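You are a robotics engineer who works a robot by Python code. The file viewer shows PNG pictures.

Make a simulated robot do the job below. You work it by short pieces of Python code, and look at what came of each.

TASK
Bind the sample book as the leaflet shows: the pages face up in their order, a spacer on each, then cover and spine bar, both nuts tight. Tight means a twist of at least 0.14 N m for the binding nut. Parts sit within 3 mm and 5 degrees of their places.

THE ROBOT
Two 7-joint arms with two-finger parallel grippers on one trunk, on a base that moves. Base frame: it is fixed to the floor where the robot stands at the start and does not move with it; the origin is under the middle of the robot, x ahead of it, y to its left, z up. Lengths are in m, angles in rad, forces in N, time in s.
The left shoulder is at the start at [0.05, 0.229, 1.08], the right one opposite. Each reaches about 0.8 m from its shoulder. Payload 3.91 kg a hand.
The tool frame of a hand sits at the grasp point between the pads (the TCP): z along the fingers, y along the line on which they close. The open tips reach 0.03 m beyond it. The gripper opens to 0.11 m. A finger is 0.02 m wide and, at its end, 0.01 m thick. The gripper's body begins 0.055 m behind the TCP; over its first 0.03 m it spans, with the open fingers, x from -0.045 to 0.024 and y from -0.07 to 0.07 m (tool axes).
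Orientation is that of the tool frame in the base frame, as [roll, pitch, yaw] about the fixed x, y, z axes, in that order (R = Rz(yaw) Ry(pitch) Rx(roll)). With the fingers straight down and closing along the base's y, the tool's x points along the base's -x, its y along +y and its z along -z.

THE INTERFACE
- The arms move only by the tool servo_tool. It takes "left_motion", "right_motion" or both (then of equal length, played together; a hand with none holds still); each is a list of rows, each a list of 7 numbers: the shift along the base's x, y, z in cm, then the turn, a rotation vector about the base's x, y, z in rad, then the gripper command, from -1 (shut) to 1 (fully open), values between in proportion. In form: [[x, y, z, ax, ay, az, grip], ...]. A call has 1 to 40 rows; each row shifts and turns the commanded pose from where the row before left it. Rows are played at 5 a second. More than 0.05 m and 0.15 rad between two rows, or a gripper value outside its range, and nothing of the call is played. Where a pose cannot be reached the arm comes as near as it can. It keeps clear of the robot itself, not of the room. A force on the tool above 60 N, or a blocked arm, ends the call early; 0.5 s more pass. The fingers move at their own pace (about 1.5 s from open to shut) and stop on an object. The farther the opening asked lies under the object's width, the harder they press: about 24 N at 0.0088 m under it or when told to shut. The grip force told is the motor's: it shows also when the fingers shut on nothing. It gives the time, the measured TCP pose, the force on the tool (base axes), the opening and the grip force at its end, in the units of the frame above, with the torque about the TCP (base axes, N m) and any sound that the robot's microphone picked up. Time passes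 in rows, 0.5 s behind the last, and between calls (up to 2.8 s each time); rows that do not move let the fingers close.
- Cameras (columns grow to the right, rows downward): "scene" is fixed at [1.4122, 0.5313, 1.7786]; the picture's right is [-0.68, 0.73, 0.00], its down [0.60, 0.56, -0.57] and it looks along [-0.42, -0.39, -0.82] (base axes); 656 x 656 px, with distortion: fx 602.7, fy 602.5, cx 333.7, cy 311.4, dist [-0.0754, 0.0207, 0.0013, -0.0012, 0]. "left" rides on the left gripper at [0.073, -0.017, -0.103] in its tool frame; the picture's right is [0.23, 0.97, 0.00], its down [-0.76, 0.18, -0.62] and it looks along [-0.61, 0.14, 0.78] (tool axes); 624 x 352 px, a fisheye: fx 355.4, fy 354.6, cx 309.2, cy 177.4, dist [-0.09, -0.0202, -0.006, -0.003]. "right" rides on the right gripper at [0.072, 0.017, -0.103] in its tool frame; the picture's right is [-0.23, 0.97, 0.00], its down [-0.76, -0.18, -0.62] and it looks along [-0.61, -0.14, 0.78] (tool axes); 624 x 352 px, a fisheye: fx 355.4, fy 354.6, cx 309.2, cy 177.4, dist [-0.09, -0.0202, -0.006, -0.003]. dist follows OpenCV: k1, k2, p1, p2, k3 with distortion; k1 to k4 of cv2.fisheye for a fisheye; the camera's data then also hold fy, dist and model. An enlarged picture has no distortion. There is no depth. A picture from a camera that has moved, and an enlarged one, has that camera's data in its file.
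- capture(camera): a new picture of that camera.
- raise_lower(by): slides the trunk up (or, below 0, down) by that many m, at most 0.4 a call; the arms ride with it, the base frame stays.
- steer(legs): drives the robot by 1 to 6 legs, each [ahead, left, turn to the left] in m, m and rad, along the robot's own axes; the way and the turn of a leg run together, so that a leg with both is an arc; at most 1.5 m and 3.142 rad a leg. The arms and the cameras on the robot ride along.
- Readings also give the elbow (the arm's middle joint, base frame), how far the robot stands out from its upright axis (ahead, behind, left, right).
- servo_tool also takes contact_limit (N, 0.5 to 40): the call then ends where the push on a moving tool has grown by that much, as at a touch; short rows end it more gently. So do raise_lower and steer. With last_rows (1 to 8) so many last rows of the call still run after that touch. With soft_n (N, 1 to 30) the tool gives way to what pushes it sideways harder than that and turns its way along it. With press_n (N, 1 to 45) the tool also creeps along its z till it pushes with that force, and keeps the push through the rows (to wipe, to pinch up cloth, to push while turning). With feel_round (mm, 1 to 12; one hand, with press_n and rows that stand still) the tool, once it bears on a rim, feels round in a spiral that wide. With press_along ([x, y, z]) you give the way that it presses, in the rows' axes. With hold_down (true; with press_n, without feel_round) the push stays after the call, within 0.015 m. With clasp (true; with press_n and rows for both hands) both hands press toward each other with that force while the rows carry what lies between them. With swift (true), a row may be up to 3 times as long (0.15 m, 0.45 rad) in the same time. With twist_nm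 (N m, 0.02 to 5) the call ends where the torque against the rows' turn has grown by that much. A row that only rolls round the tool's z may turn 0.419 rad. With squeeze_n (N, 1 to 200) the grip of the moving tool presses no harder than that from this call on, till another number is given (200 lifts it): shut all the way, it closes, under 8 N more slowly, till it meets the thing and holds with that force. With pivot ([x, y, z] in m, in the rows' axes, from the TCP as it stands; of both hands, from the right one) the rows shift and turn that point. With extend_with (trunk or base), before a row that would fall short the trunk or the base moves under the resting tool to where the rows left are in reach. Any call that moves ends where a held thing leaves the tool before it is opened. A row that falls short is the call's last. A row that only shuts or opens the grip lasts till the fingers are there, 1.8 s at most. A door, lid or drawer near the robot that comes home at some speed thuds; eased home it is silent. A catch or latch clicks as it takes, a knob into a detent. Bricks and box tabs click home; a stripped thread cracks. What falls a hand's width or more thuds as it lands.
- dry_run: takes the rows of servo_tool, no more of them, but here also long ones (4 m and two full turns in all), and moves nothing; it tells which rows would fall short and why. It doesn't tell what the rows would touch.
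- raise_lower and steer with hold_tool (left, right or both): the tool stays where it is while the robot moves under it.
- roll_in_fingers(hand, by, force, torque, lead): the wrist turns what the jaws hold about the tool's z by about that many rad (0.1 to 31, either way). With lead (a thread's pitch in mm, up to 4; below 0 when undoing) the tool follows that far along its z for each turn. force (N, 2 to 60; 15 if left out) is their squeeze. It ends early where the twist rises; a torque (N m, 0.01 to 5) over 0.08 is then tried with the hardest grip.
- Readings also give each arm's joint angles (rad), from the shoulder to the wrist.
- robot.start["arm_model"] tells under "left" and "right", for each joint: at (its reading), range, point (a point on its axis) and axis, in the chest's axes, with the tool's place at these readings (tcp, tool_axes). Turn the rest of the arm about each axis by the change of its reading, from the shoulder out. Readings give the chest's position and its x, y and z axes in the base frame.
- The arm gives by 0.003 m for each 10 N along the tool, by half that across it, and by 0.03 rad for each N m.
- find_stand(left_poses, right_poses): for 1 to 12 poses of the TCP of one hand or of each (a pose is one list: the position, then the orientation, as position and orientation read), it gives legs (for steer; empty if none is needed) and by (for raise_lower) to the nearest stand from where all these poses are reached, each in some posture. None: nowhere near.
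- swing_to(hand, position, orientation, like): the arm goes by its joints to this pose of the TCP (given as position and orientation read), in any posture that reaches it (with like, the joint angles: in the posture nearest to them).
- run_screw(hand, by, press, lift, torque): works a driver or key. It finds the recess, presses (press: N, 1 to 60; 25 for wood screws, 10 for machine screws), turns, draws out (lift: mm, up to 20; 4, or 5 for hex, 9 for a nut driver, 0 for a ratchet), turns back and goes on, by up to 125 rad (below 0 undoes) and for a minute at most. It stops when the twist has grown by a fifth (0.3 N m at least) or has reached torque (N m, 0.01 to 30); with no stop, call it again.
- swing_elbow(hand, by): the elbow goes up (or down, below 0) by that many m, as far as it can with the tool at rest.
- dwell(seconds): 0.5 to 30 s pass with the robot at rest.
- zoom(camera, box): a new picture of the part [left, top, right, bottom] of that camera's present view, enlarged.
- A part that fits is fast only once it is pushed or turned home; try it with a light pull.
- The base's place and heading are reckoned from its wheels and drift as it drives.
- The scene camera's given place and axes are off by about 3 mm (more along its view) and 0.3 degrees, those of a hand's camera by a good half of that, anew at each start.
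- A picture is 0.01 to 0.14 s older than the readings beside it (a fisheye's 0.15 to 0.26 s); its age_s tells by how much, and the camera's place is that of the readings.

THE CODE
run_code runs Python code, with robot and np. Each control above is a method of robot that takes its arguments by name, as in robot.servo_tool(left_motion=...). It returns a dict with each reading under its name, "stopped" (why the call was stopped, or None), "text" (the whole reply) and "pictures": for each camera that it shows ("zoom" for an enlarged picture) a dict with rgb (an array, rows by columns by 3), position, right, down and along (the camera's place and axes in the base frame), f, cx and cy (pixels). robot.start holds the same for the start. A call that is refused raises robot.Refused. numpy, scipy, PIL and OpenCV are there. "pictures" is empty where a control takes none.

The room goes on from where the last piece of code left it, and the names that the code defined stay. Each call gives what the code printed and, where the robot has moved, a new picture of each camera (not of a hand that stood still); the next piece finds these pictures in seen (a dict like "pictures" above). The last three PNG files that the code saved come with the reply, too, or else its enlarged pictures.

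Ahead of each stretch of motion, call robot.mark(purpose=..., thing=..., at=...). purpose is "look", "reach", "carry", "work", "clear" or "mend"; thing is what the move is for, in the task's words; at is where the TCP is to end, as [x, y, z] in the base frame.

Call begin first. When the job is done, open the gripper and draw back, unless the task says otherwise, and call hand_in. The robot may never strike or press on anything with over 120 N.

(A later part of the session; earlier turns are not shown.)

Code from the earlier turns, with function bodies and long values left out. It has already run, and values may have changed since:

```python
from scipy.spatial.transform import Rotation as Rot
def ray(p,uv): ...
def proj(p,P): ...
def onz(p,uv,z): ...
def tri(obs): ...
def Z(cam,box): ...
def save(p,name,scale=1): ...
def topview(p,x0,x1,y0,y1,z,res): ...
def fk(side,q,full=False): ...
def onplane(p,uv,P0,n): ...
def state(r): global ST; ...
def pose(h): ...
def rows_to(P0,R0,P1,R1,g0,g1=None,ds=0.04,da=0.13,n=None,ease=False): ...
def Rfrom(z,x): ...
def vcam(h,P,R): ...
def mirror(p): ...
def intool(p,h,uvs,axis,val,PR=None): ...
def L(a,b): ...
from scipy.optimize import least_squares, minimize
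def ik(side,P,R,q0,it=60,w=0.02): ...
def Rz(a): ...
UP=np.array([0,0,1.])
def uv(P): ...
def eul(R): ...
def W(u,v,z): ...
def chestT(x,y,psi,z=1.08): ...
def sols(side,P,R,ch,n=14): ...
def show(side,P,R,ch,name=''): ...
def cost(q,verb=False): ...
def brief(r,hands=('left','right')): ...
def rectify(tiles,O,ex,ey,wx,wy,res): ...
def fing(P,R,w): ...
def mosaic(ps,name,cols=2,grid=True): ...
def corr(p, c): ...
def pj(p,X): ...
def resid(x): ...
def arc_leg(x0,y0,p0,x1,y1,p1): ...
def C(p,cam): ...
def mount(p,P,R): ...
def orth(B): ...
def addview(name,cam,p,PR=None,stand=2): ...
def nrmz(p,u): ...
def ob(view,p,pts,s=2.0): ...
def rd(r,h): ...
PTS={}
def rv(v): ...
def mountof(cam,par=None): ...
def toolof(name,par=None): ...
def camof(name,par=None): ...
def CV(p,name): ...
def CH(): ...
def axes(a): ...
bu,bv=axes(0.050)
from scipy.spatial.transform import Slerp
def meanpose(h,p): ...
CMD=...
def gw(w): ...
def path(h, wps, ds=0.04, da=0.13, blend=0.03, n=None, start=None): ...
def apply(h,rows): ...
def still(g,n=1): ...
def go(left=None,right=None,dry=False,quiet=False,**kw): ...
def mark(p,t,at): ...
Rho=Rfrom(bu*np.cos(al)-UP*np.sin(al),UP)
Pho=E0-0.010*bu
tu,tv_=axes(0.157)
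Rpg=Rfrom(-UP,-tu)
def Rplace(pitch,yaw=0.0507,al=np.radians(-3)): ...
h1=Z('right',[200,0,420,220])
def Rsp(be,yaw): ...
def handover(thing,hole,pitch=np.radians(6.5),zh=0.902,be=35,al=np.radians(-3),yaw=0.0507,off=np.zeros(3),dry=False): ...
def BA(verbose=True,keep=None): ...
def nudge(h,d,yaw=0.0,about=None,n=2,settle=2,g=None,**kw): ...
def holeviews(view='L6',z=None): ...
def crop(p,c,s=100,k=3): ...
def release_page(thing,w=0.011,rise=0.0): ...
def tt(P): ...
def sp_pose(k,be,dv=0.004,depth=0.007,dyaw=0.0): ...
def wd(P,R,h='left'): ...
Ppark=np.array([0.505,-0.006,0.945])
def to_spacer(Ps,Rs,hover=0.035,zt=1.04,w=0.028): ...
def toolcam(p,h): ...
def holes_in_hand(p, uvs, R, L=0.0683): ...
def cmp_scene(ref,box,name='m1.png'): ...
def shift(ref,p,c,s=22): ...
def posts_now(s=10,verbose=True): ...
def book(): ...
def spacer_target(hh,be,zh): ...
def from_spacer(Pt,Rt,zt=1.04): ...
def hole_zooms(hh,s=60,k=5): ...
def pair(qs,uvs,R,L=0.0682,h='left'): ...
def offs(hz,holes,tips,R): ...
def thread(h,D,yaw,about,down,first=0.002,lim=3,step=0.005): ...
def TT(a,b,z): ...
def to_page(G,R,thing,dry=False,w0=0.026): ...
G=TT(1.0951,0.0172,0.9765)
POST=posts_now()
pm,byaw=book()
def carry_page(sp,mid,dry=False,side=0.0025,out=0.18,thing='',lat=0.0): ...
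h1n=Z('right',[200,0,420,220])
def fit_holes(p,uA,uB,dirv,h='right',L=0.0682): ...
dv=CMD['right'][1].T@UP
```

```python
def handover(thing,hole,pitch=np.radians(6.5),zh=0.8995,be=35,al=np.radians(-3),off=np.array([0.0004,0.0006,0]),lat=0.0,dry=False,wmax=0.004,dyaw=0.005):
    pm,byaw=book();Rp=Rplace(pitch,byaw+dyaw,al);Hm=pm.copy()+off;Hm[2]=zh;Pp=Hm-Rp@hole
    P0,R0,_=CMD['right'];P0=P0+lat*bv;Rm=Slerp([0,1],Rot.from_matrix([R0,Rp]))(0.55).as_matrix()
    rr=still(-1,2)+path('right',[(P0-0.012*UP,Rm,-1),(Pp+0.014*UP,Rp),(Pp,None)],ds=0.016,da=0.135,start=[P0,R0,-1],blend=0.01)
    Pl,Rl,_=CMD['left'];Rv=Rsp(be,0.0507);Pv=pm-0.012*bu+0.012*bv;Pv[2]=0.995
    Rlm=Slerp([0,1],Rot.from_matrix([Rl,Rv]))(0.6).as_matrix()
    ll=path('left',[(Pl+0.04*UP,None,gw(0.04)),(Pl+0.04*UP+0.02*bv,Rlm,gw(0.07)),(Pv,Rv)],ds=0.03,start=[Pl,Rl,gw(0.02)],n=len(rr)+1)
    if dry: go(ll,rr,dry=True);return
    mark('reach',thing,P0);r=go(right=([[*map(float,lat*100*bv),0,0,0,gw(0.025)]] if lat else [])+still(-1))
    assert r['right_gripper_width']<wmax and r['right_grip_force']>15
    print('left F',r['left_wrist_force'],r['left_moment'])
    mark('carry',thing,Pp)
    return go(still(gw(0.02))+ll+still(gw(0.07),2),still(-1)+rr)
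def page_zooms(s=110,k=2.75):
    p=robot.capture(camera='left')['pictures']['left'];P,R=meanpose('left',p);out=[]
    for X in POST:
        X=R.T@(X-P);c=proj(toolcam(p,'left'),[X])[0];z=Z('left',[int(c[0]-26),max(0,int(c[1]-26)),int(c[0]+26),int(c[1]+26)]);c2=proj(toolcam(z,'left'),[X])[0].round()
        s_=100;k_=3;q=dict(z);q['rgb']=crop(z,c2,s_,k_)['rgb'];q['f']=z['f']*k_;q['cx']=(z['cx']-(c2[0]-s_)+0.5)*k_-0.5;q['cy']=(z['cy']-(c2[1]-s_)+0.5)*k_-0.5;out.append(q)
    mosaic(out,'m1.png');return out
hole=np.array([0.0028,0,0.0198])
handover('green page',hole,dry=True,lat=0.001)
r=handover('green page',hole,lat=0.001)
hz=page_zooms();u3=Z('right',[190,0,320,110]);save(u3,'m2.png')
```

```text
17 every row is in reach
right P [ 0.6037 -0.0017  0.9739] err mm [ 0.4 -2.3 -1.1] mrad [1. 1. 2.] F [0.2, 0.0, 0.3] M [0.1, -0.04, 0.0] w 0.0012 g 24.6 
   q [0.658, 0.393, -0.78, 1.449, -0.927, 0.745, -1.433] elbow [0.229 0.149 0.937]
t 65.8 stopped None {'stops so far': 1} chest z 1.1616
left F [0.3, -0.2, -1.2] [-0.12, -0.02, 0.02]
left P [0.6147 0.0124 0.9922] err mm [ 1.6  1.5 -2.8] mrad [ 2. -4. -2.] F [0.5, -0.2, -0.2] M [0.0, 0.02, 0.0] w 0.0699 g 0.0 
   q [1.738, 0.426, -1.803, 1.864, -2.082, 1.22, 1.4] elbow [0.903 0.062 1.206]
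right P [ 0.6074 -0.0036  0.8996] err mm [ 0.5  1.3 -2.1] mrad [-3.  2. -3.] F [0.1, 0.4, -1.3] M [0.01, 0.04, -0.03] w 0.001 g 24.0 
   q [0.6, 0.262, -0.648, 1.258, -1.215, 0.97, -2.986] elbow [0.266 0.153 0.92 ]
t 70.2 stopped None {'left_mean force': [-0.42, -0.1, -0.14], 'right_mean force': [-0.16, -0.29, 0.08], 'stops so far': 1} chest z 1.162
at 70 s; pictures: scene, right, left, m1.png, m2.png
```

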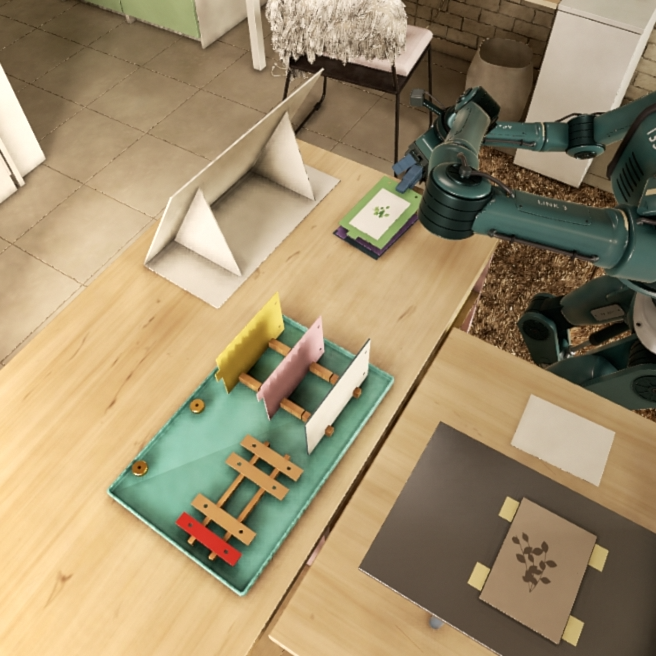

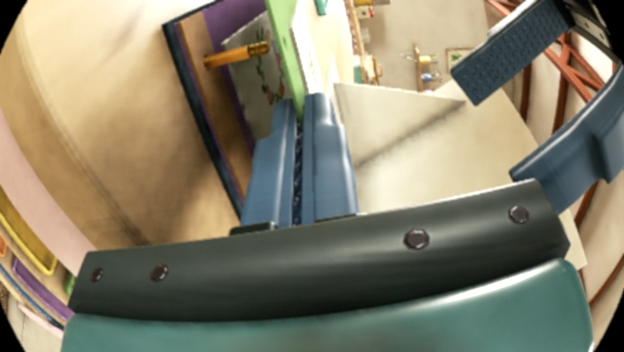

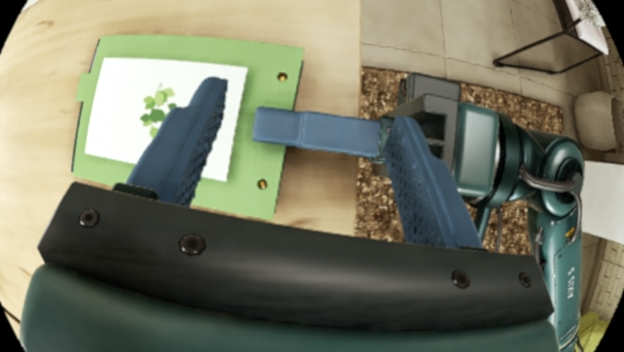

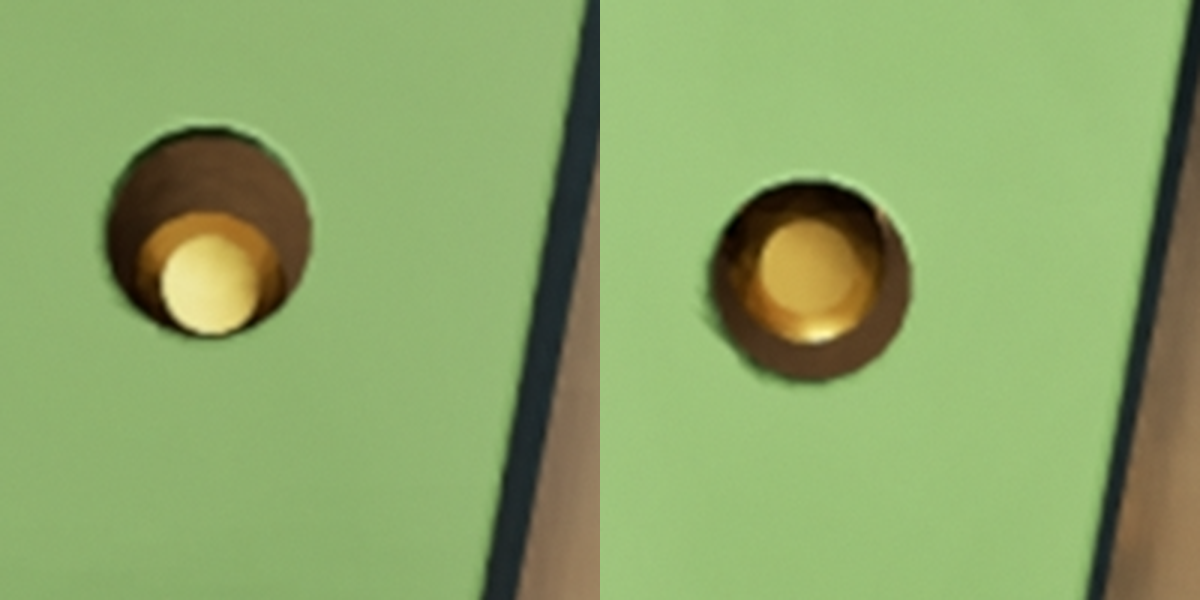

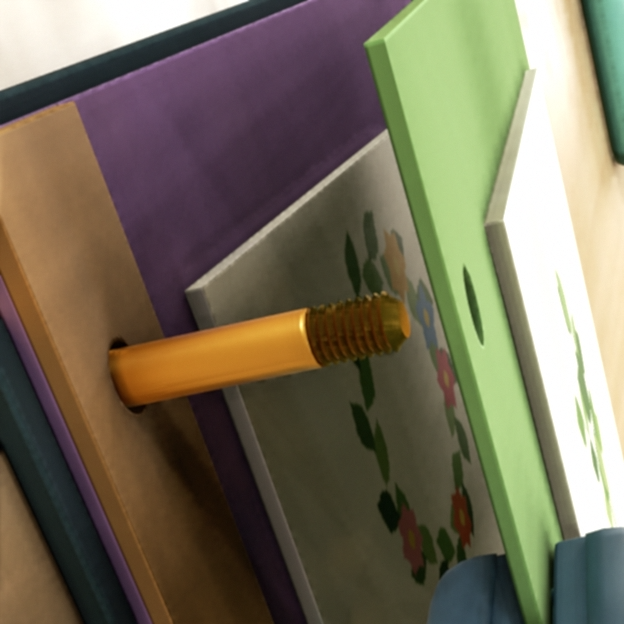

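```python
D,yw,Hh=offs(hz,[(209,230),(211,279)],[(209,285),(206,267)],CMD['left'][1])
about=CMD['right'][0]+CMD['right'][1]@hole
down=-D[2]+0.0078;print(down)
r=thread('right',D,yw,about,down,step=0.004)
hz=page_zooms();u3=Z('right',[170,0,370,200]);save(u3,'m2.png')
```

```text
tips - holes (mm) [[-0.4, 0.24, -6.4], [0.11, 0.27, -6.4]]
yaw -0.007482963491547971
0.014201329009914748
right P [ 0.6059 -0.0046  0.8878] err mm [-0.8 -0.1  0.3] mrad [-3.  2.  5.] F [0.1, 0.6, -0.5] M [0.0, 0.01, 0.03] w 0.001 g 24.0 
   q [0.567, 0.215, -0.576, 1.22, -1.272, 1.023, -3.016] elbow [0.278 0.16  0.912]
t 71.6 stopped None {'stops so far': 1} chest z 1.1606
at 72 s; pictures: scene, right, m1.png, m2.png
```

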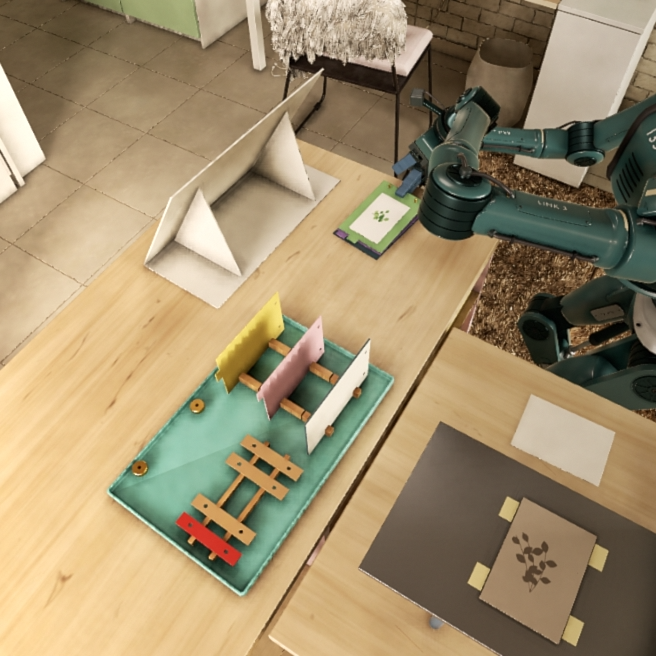

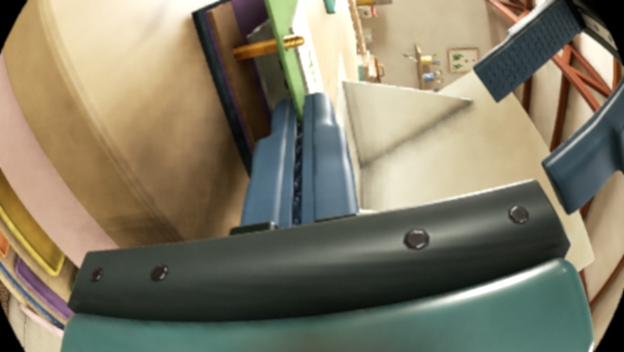

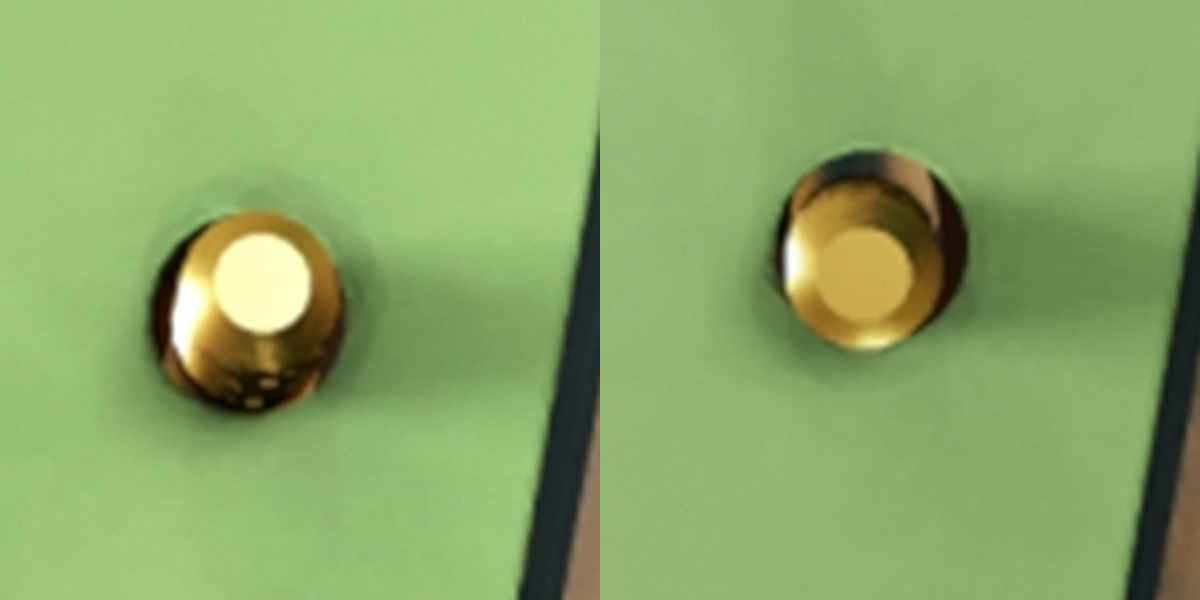

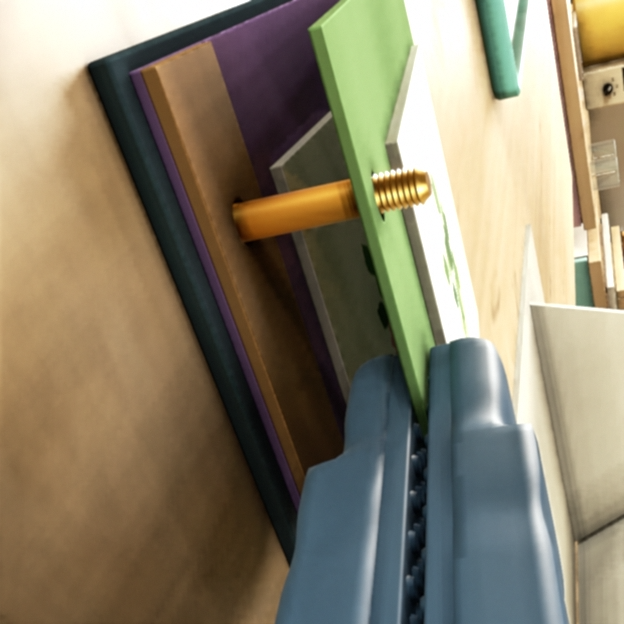

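```python
def sp_pose(k,be,dv=0.004,depth=0.007,dyaw=0.0,lean=0.0,du=0.0):
    a,b=PTS['s%sa'%k],PTS['s%sb'%k];d=b-a;yaw=np.arctan2(-d[0],d[1]);u_,v_=axes(yaw);R=rv(-v_*lean)@Rsp(be,yaw+dyaw)
    c_=(a+b)/2+dv*v_+du*u_;c_[2]=0.8765-depth
    return c_-0.03*R[:,2]+0.01*R[:,0],R
Ps,Rs=sp_pose('1',2,dv=0.008,depth=0.0055);print(wd(Ps,Rs),tt(Ps),wd(Ps+0.14*UP,Rs))
def to_spacer(Ps,Rs,hover=0.035,zt=1.04,w=0.028,start=None):
    P=CMD['left'][0];a=P+0.25*(Ps-P);a[2]=zt;b=Ps.copy();b[2]=zt
    return path('left',[(a,None,gw(0.05)),(b,Rs,gw(w)),(Ps+hover*UP,None)],ds=0.043,blend=0.045)
ll=to_spacer(Ps,Rs)+still(gw(0.028),2)
go(ll+rows_to(Ps+0.035*UP,Rs,Ps,Rs,gw(0.028)),dry=True)
r=release_page('green page',w=0.009)
u3=Z('right',[150,0,330,150]);u5=Z('left',[70,10,340,230]);mosaic([u3,u5],'m1.png')
```

```text
0.5945886158643794 [1.235  0.0196 0.9013] 0.5947333988020698
22 every row is in reach
right P [ 0.5627 -0.009   0.8907] err mm [ 0.5  0.3 -1.9] mrad [-3.  2. -2.] F [0.7, -0.2, -0.6] M [0.03, 0.02, -0.04] w 0.0098 g 0.0 
   q [0.527, 0.311, -0.534, 1.297, -1.23, 1.066, -3.002] elbow [0.251 0.171 0.911]
t 74.2 stopped None {'left_mean force': [-0.16, -0.16, -0.22], 'right_mean force': [-0.01, 0.03, -0.06], 'stops so far': 1} chest z 1.1606
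at 74 s; pictures: scene, right, m1.png
```

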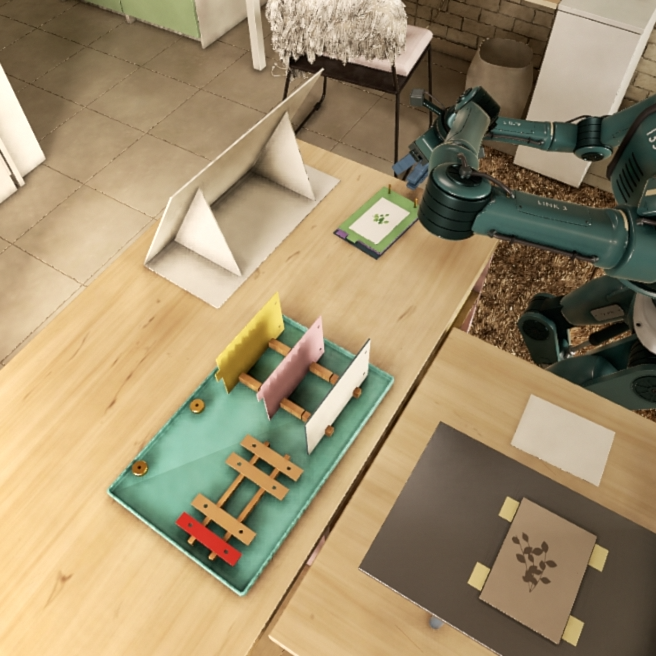

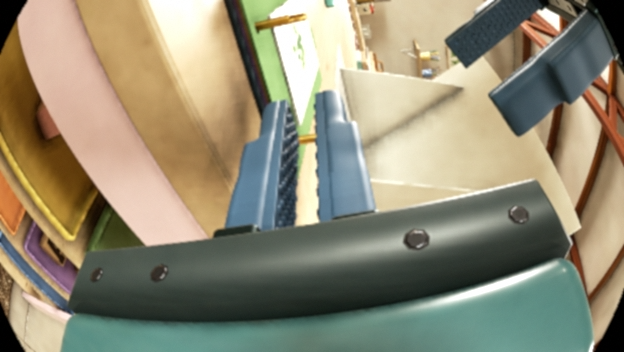

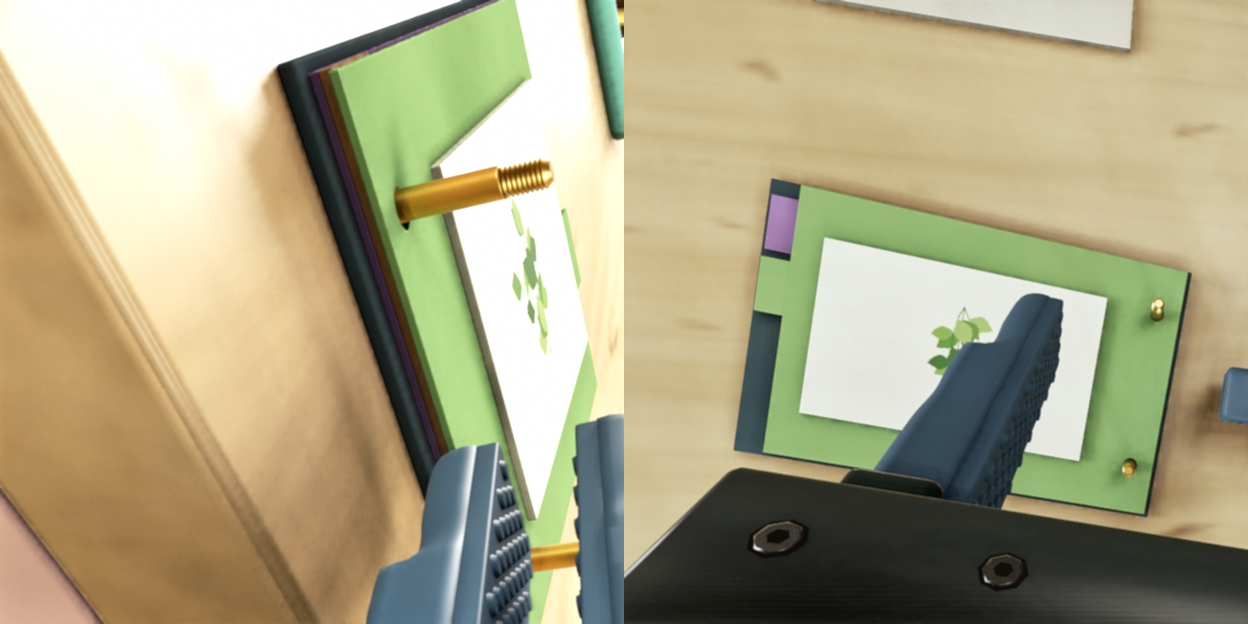

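```python
def park(n): return path('right',[(CMD['right'][0]+[-0.03,0,0.008],None),(Ppark,Rho,gw(0.075))],n=n)
rr=park(len(ll)-2)
mark('reach','spacer',Ps)
r=go(ll,rr)
addview('L8','left',robot.capture(camera='left')['pictures']['left'])
v1=Z('left',[200,0,440,240]);save(v1,'m1.png')
for k in '12': print(k,proj(CV(v1,'L8'),[PTS['s%sa'%k],PTS['s%sb'%k]]).round(1).tolist())
P,R=toolof('L8');print((Ps-P)*1000,(P-CMD['left'][0])*1000)
```

```text
left P [1.218  0.2112 0.9341] err mm [ 1.2 -1.3 -2.2] mrad [ 1. -0. -1.] F [0.5, 0.4, -0.5] M [0.01, 0.04, -0.03] w 0.0276 g 0.1 
   q [1.592, 1.134, -1.827, 0.627, -1.354, 1.414, -0.599] elbow [1.064 0.202 1.162]
right P [ 0.5065 -0.0062  0.944 ] err mm [ 1.5 -0.2 -1. ] mrad [-5.  1.  0.] F [-0.3, -0.6, 0.6] M [0.0, 0.0, 0.02] w 0.0749 g 0.0 
   q [0.48, 0.524, -0.562, 1.475, -0.89, 0.963, -1.515] elbow [0.189 0.197 0.924]
t 78.9 stopped None {'left_mean force': [0.06, -0.03, -0.21], 'right_mean force': [0.08, -0.39, -0.09], 'stops so far': 1} chest z 1.1601
1 [[318.5, 135.7], [247.7, 421.0]]
2 [[128.2, 87.5], [97.2, 391.4]]
[ -0.5059   1.1491 -32.8084] [ 0.5059 -1.1491 -2.1916]
at 79 s; pictures: scene, right, left, m1.png
```

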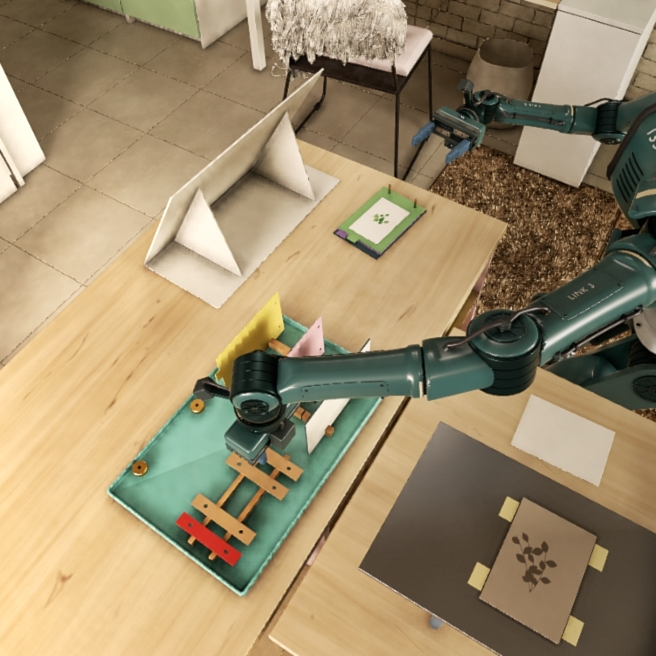

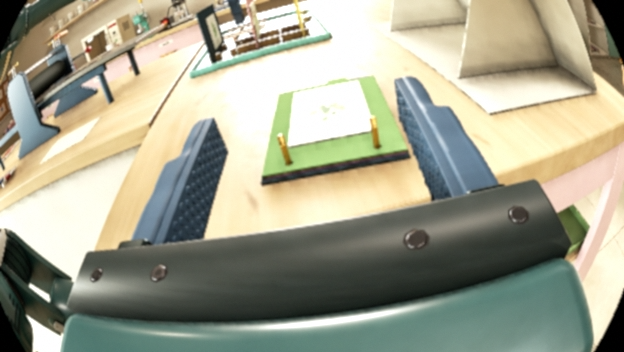

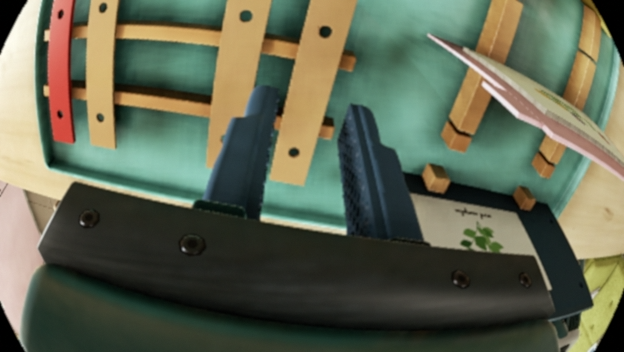

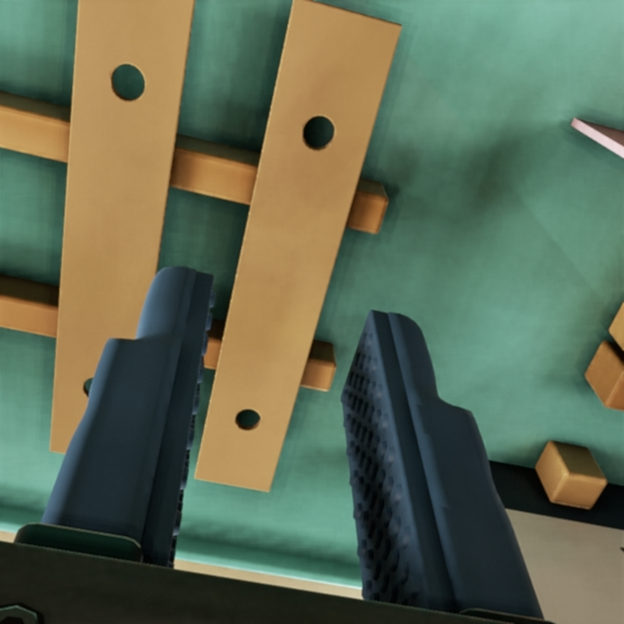

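```python
d=Ps-P
r=nudge('left',d,n=5,settle=0,contact_limit=4)
if not r['stopped']:
    r=go(still(-1)+still(-1,1),squeeze_n=14)
v1=Z('left',[200,0,440,240]);save(v1,'m1.png')
POST=posts_now();print(book())
v2=Z('right',[255,90,405,190]);save(v2,'m2.png')
```

```text
left P [1.2161 0.2129 0.9034] err mm [-0.2 -0.7 -0.1] mrad [ 1. -0. -1.] F [-0.1, -0.2, 0.6] M [0.01, -0.02, -0.03] w 0.0276 g 0.1 
   q [1.504, 1.129, -1.817, 0.621, -1.318, 1.346, -0.604] elbow [1.061 0.202 1.145]
t 80.7 stopped None {'stops so far': 1} chest z 1.1601
left P [1.2161 0.213  0.9034] err mm [-0.2 -0.6 -0.1] mrad [ 1. -0. -3.] F [-0.4, 0.4, 1.2] M [-0.01, 0.02, 0.0] w 0.019 g 13.8 
   q [1.506, 1.129, -1.817, 0.623, -1.318, 1.344, -0.604] elbow [1.061 0.202 1.145]
t 81.6 stopped None {'left_mean force': [-0.03, 0.11, 0.3], 'right_mean force': [0.03, 0.1, 0.12], 'stops so far': 1} chest z 1.1601
[ 2.25 -3.5 ] 0.89 [-2.  -0.6  0. ]
[ 2.75 -4.5 ] 0.84 [-2.4 -0.7  0. ]
(array([ 0.6244, -0.0004,  0.8938]), np.float64(0.05841967364254994))
at 82 s; pictures: scene, left, m1.png, m2.png
```

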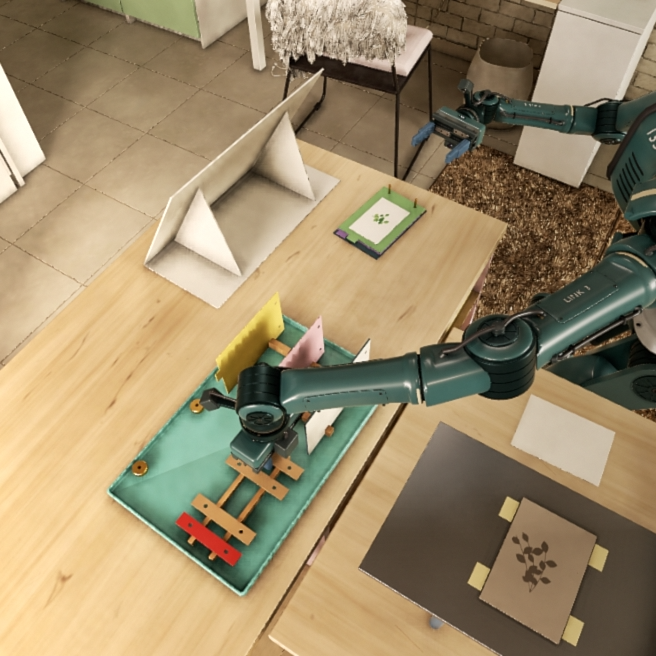

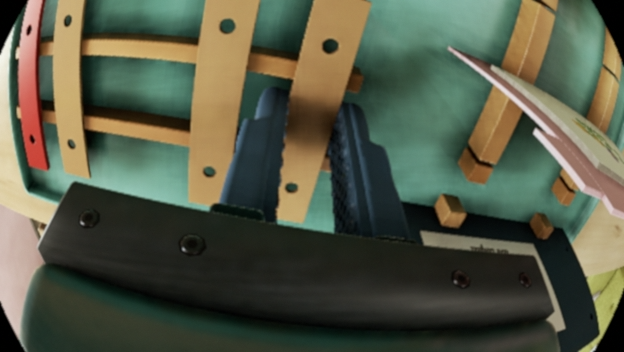

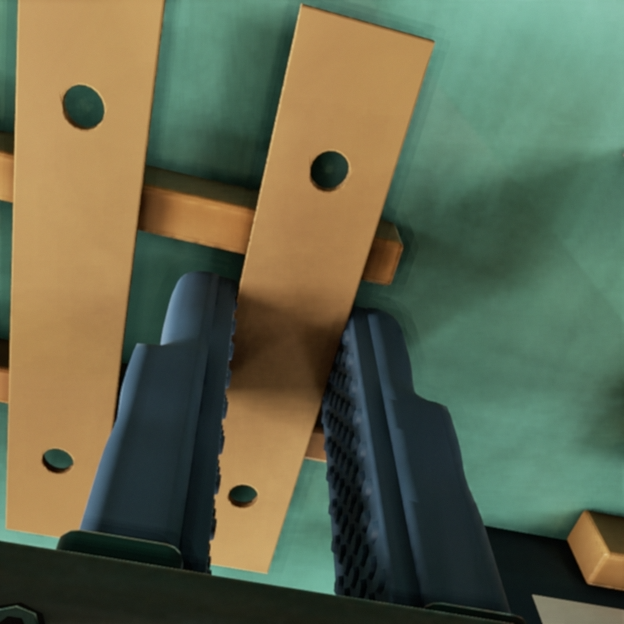

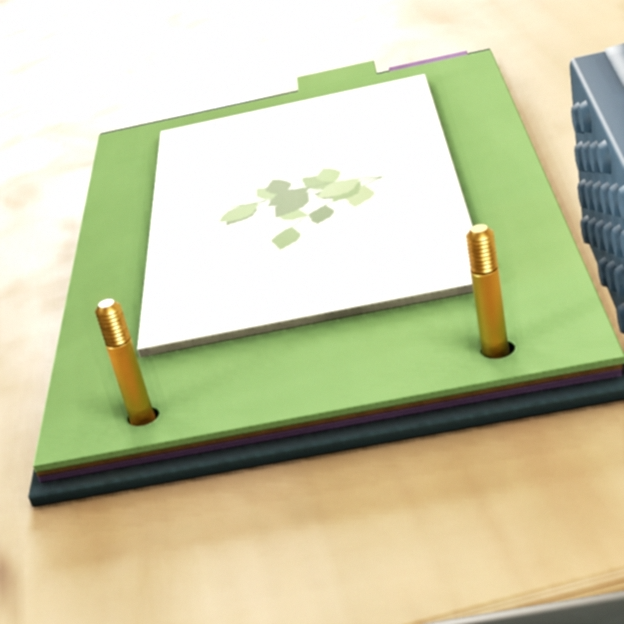

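```python
hh=holes_in_hand(v1,[(330,171),(243,495)],CMD['left'][1]);print(hh*1000)
P,R=meanpose('left',v1);print(P+hh@R.T)
Pt,Rt=spacer_target(hh,2,0.9000);Pt=Pt+[0.0003,0.0003,0]
ll=from_spacer(Pt,Rt);go(ll,dry=True)
mark('carry','spacer',Pt-0.025*UP)
r=go(ll)
hz=hole_zooms(hh,75,4);v2n=Z('right',[255,90,405,190]);save(v2n,'m2.png')
```

```text
[[ 33.2572   0.1478  26.0111]
 [-35.0005  -0.1476  23.6275]]
[[1.2213 0.1794 0.8782]
 [1.211  0.2469 0.8782]]
25 every row is in reach
left P [ 0.6231 -0.0011  0.9239] err mm [-1.6 -1.  -0.9] mrad [-2.  0.  1.] F [-0.1, 0.4, -0.5] M [-0.01, -0.02, 0.01] w 0.019 g 13.9 
   q [1.646, 0.243, -1.848, 1.318, -1.461, 1.316, 0.892] elbow [0.85  0.044 1.178]
t 86.8 stopped None {'left_mean force': [0.33, -0.16, -0.03], 'right_mean force': [-0.56, -0.2, -0.15], 'stops so far': 1} chest z 1.162
at 87 s; pictures: scene, left, m1.png, m2.png
```

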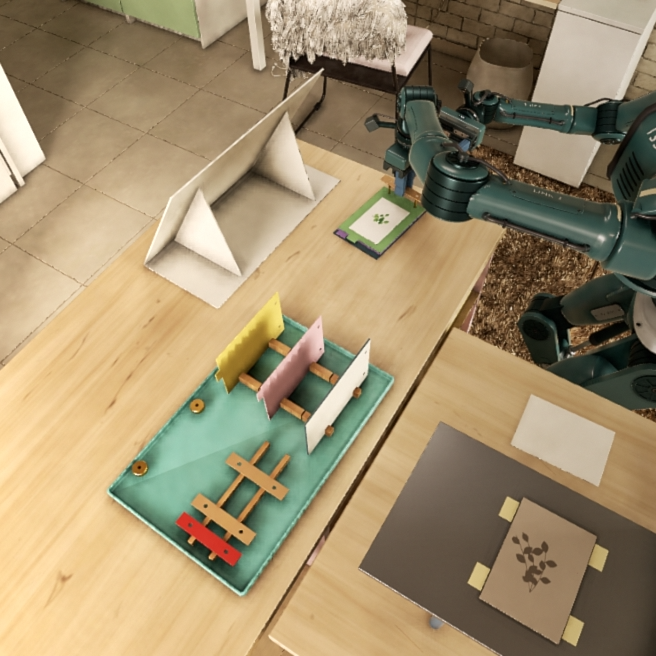

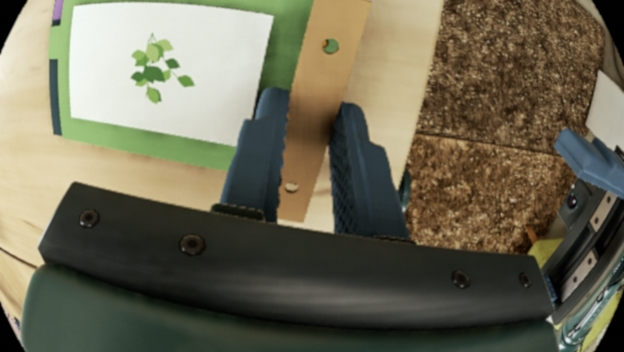

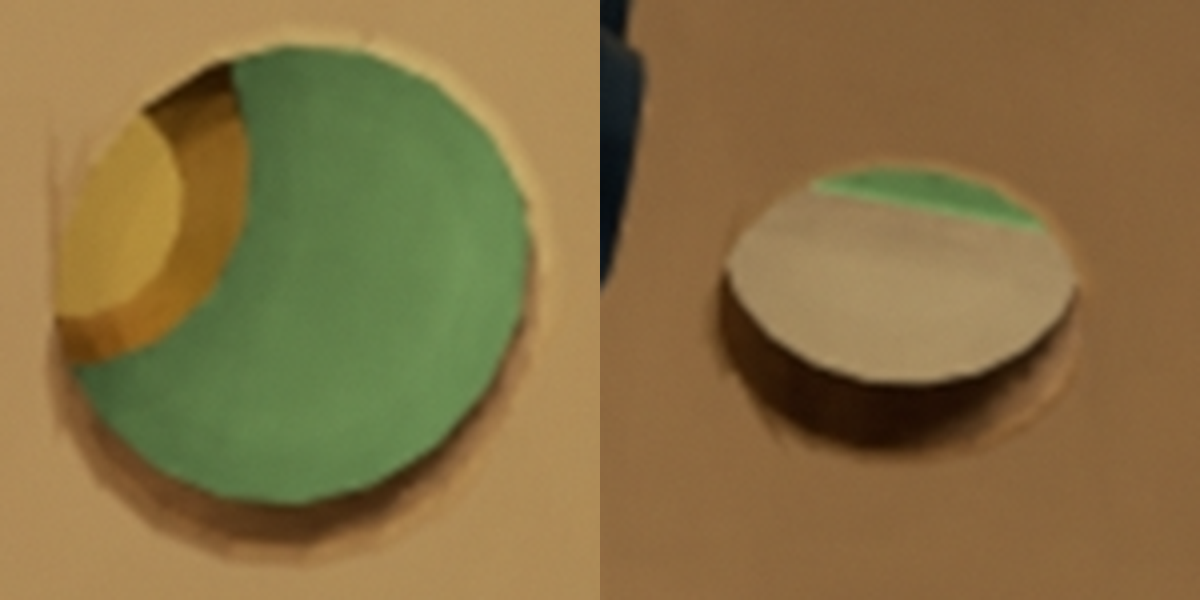

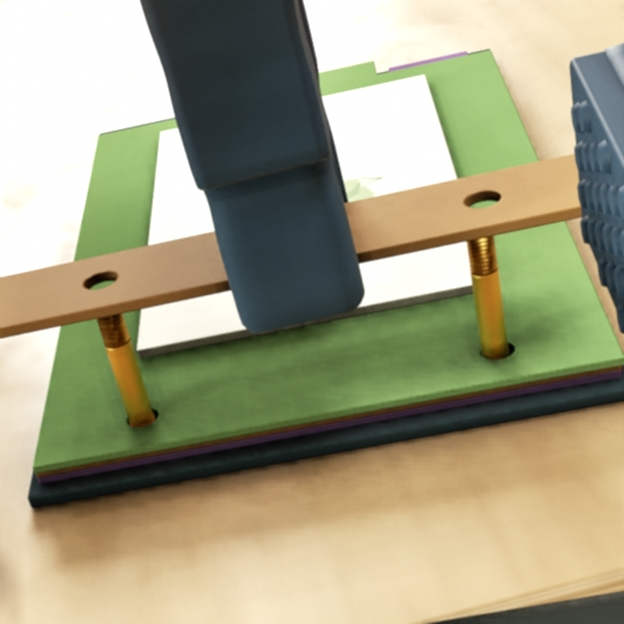

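```python
def wcam(p,h):
    P,R=meanpose(h,p);t,B=mountof(h);q=dict(p);q['position']=P+R@t;q['right'],q['down'],q['along']=(R@B).T;return q
Lq=wcam(hz[0],'left');Rq=wcam(v2n,'right')
hA,e1_=tri([(Lq,(300,298)),(Rq,(482,198))]);tA,e2_=tri([(Lq,(72,212)),(Rq,(480,229))]);print(hA,tA,(tA-hA)*1000,e1_,e2_)
hB=onz(Rq,[(100,280)],onz(Rq,[(482,198)],hA[2])[0][2])[0];tB=onz(Rq,[(107,304)],tA[2])[0];hA2=onz(Rq,[(482,198)],hA[2])[0];tA2=onz(Rq,[(480,229)],tA[2])[0]
print((tB-hB)*1000,(tA2-hA2)*1000,np.linalg.norm(tB-tA2),np.linalg.norm(hB-hA2),np.arctan2(-(tB-tA2)[0],(tB-tA2)[1]),np.arctan2(-(hB-hA2)[0],(hB-hA2)[1]))
print(pair(hz,[(300,298),(299,311)],CMD['left'][1])*1000)
```

```text
[ 0.6251 -0.0356  0.8995] [ 0.6274 -0.0344  0.8926] [ 2.3549  1.2183 -6.9446] [0.0003380750032133821, 0.00033807500321334503] [0.0006092230158674585, 0.0006092230158674455]
[ 3.8076  1.1446 -6.9446] [ 2.2108  0.9584 -6.9446] 0.06831466095236921 0.06824582945006187 0.061523011511865726 0.08504593262260297
[[ 33.4765   0.0242  25.3946]
 [-34.6815  -0.2239  23.0145]]
at 87 s; pictures: none, as the robot has not moved
```

```python
about=CMD['left'][0]+CMD['left'][1]@hh.mean(0)
r=thread('left',[0.0025,0.0011],0.0,about,0.024)
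v1=Z('left',[220,0,420,220]);v2n=Z('right',[255,90,405,190]);mosaic([v1,v2n],'m1.png')
```

```text
left P [ 0.6257 -0.0004  0.9176] err mm [0. 0. 0.] mrad [0. 0. 0.] F [-0.3, -0.6, -0.1] M [0.01, -0.02, -0.02] w 0.019 g 14.2 
   q [1.635, 0.25, -1.854, 1.319, -1.47, 1.307, 0.888] elbow [0.85  0.043 1.178]
t 88.2 stopped stopped in row 4 (left hand): the force on the tool changed by as much as was asked; the commanded pose now lies on the row's line, as far along as the tool got {'stops so far': 1, 'stopped in row 4 (left hand)': "the force on the tool changed by as much as was asked; the commanded pose now lies on the row's line, as far along as the tool got"} chest z 1.162
at 88 s; pictures: scene, left, m1.png
```

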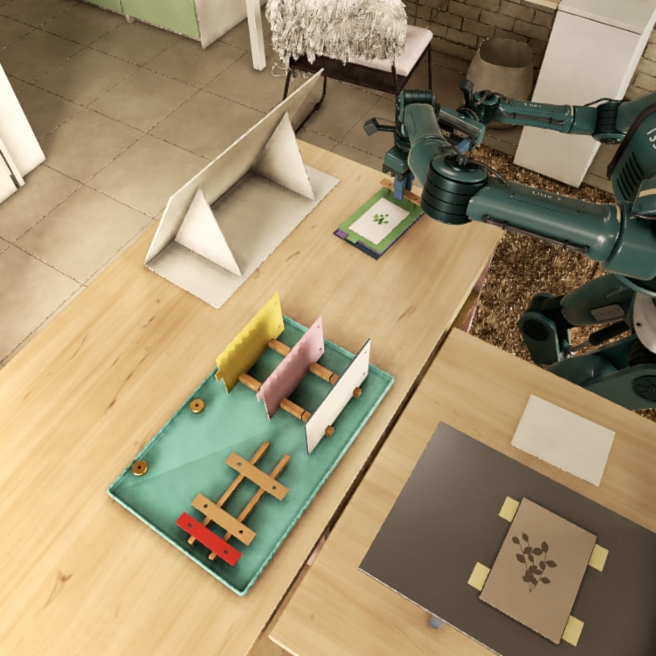

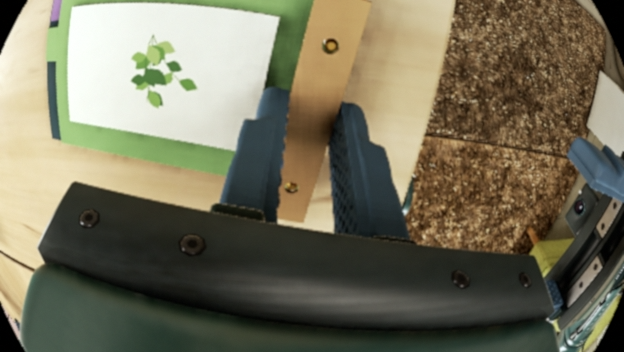

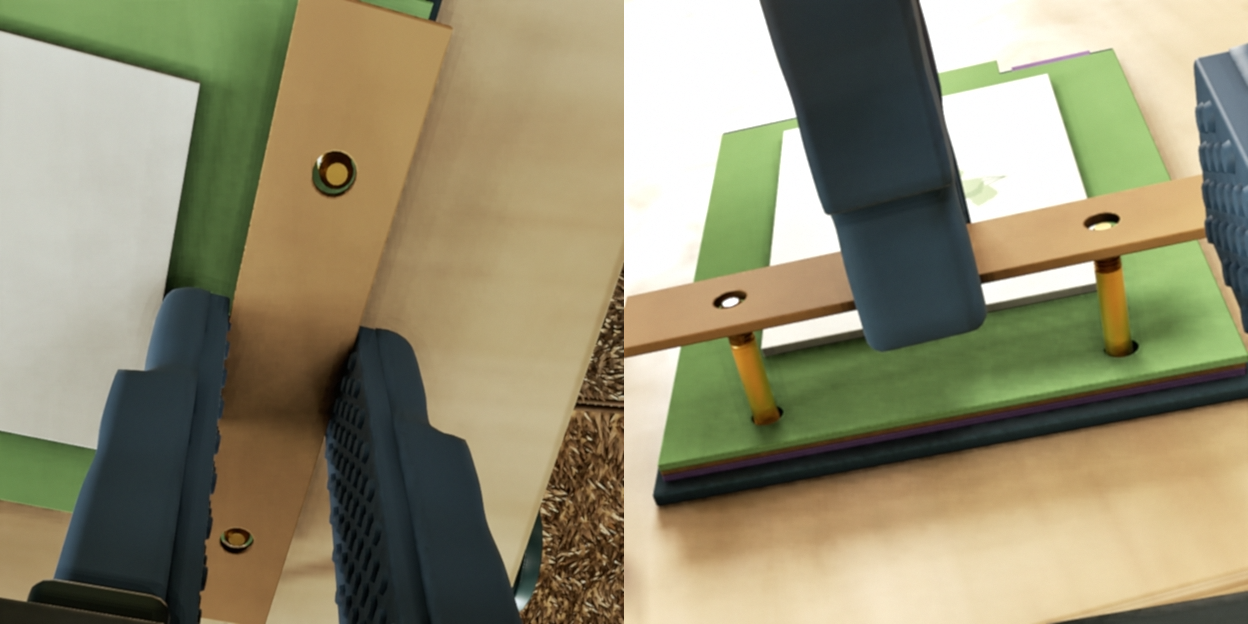

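```python
r=state(robot.dwell(seconds=0.5));print(r['left_wrist_force'],r.get('left_mean force'),r['left_moment'])
hz=hole_zooms(hh,75,4);v2n=Z('right',[255,90,405,190]);save(v2n,'m2.png')
```

```text
[0.6, 0.5, -0.2] [-0.23, -0.35, 0.11] [-0.01, -0.01, -0.01]
at 89 s; pictures: scene, m1.png, m2.png
```

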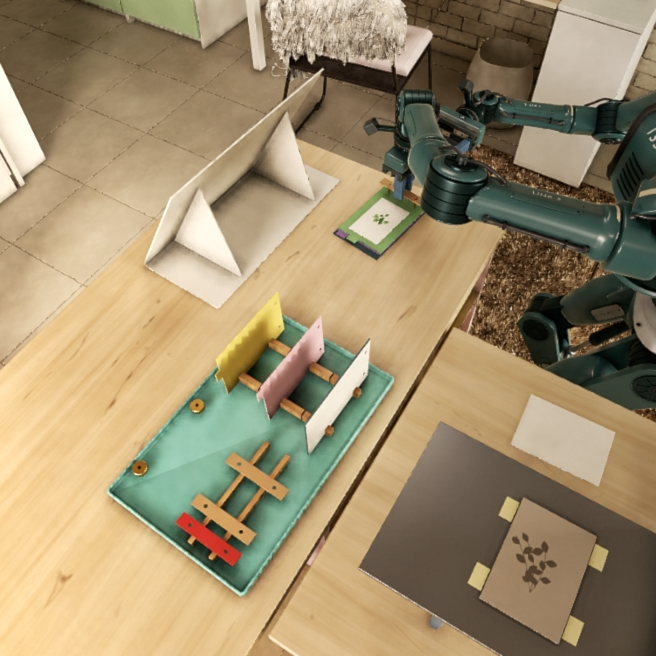

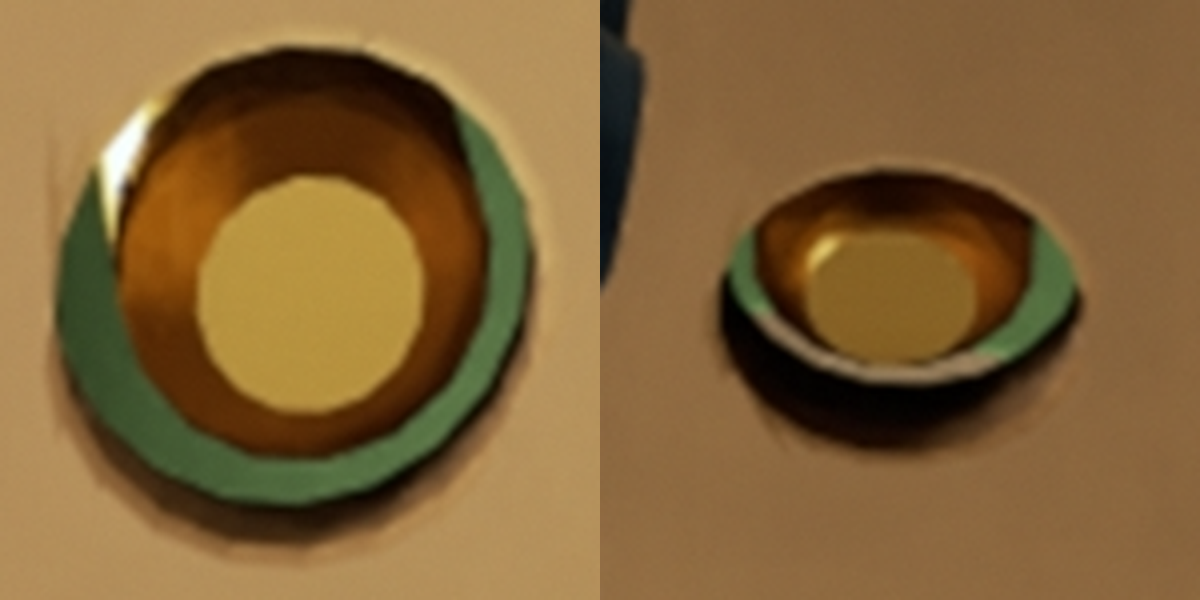

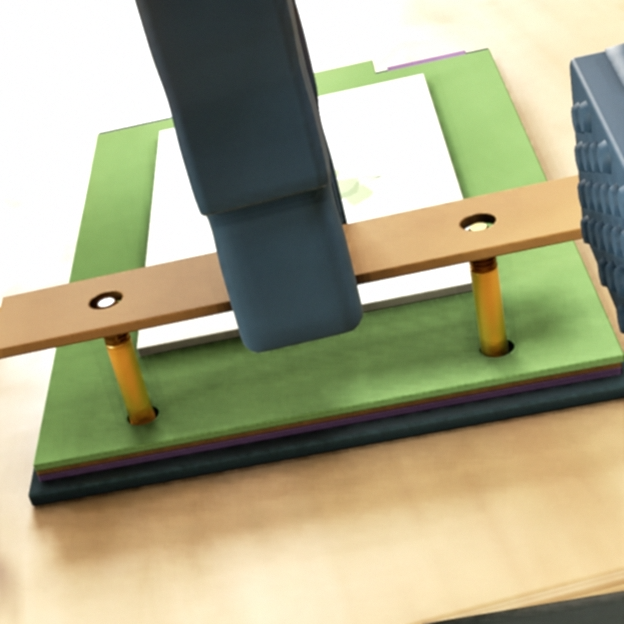

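```python
r=nudge('left',[0,0,-0.0172],n=4,settle=1,contact_limit=5)
v1=Z('left',[220,0,420,220]);v2n=Z('right',[255,90,405,190]);mosaic([v1,v2n],'m1.png')
```

```text
left P [0.6245 0.0001 0.9   ] err mm [-1.2  0.5 -0.4] mrad [0. 0. 0.] F [-0.6, 0.2, -0.1] M [-0.03, -0.03, -0.01] w 0.019 g 13.5 
   q [1.607, 0.244, -1.866, 1.311, -1.489, 1.281, 0.89] elbow [0.851 0.042 1.169]
t 90.0 stopped None {'stops so far': 1} chest z 1.162
at 90 s; pictures: scene, left, m1.png
```

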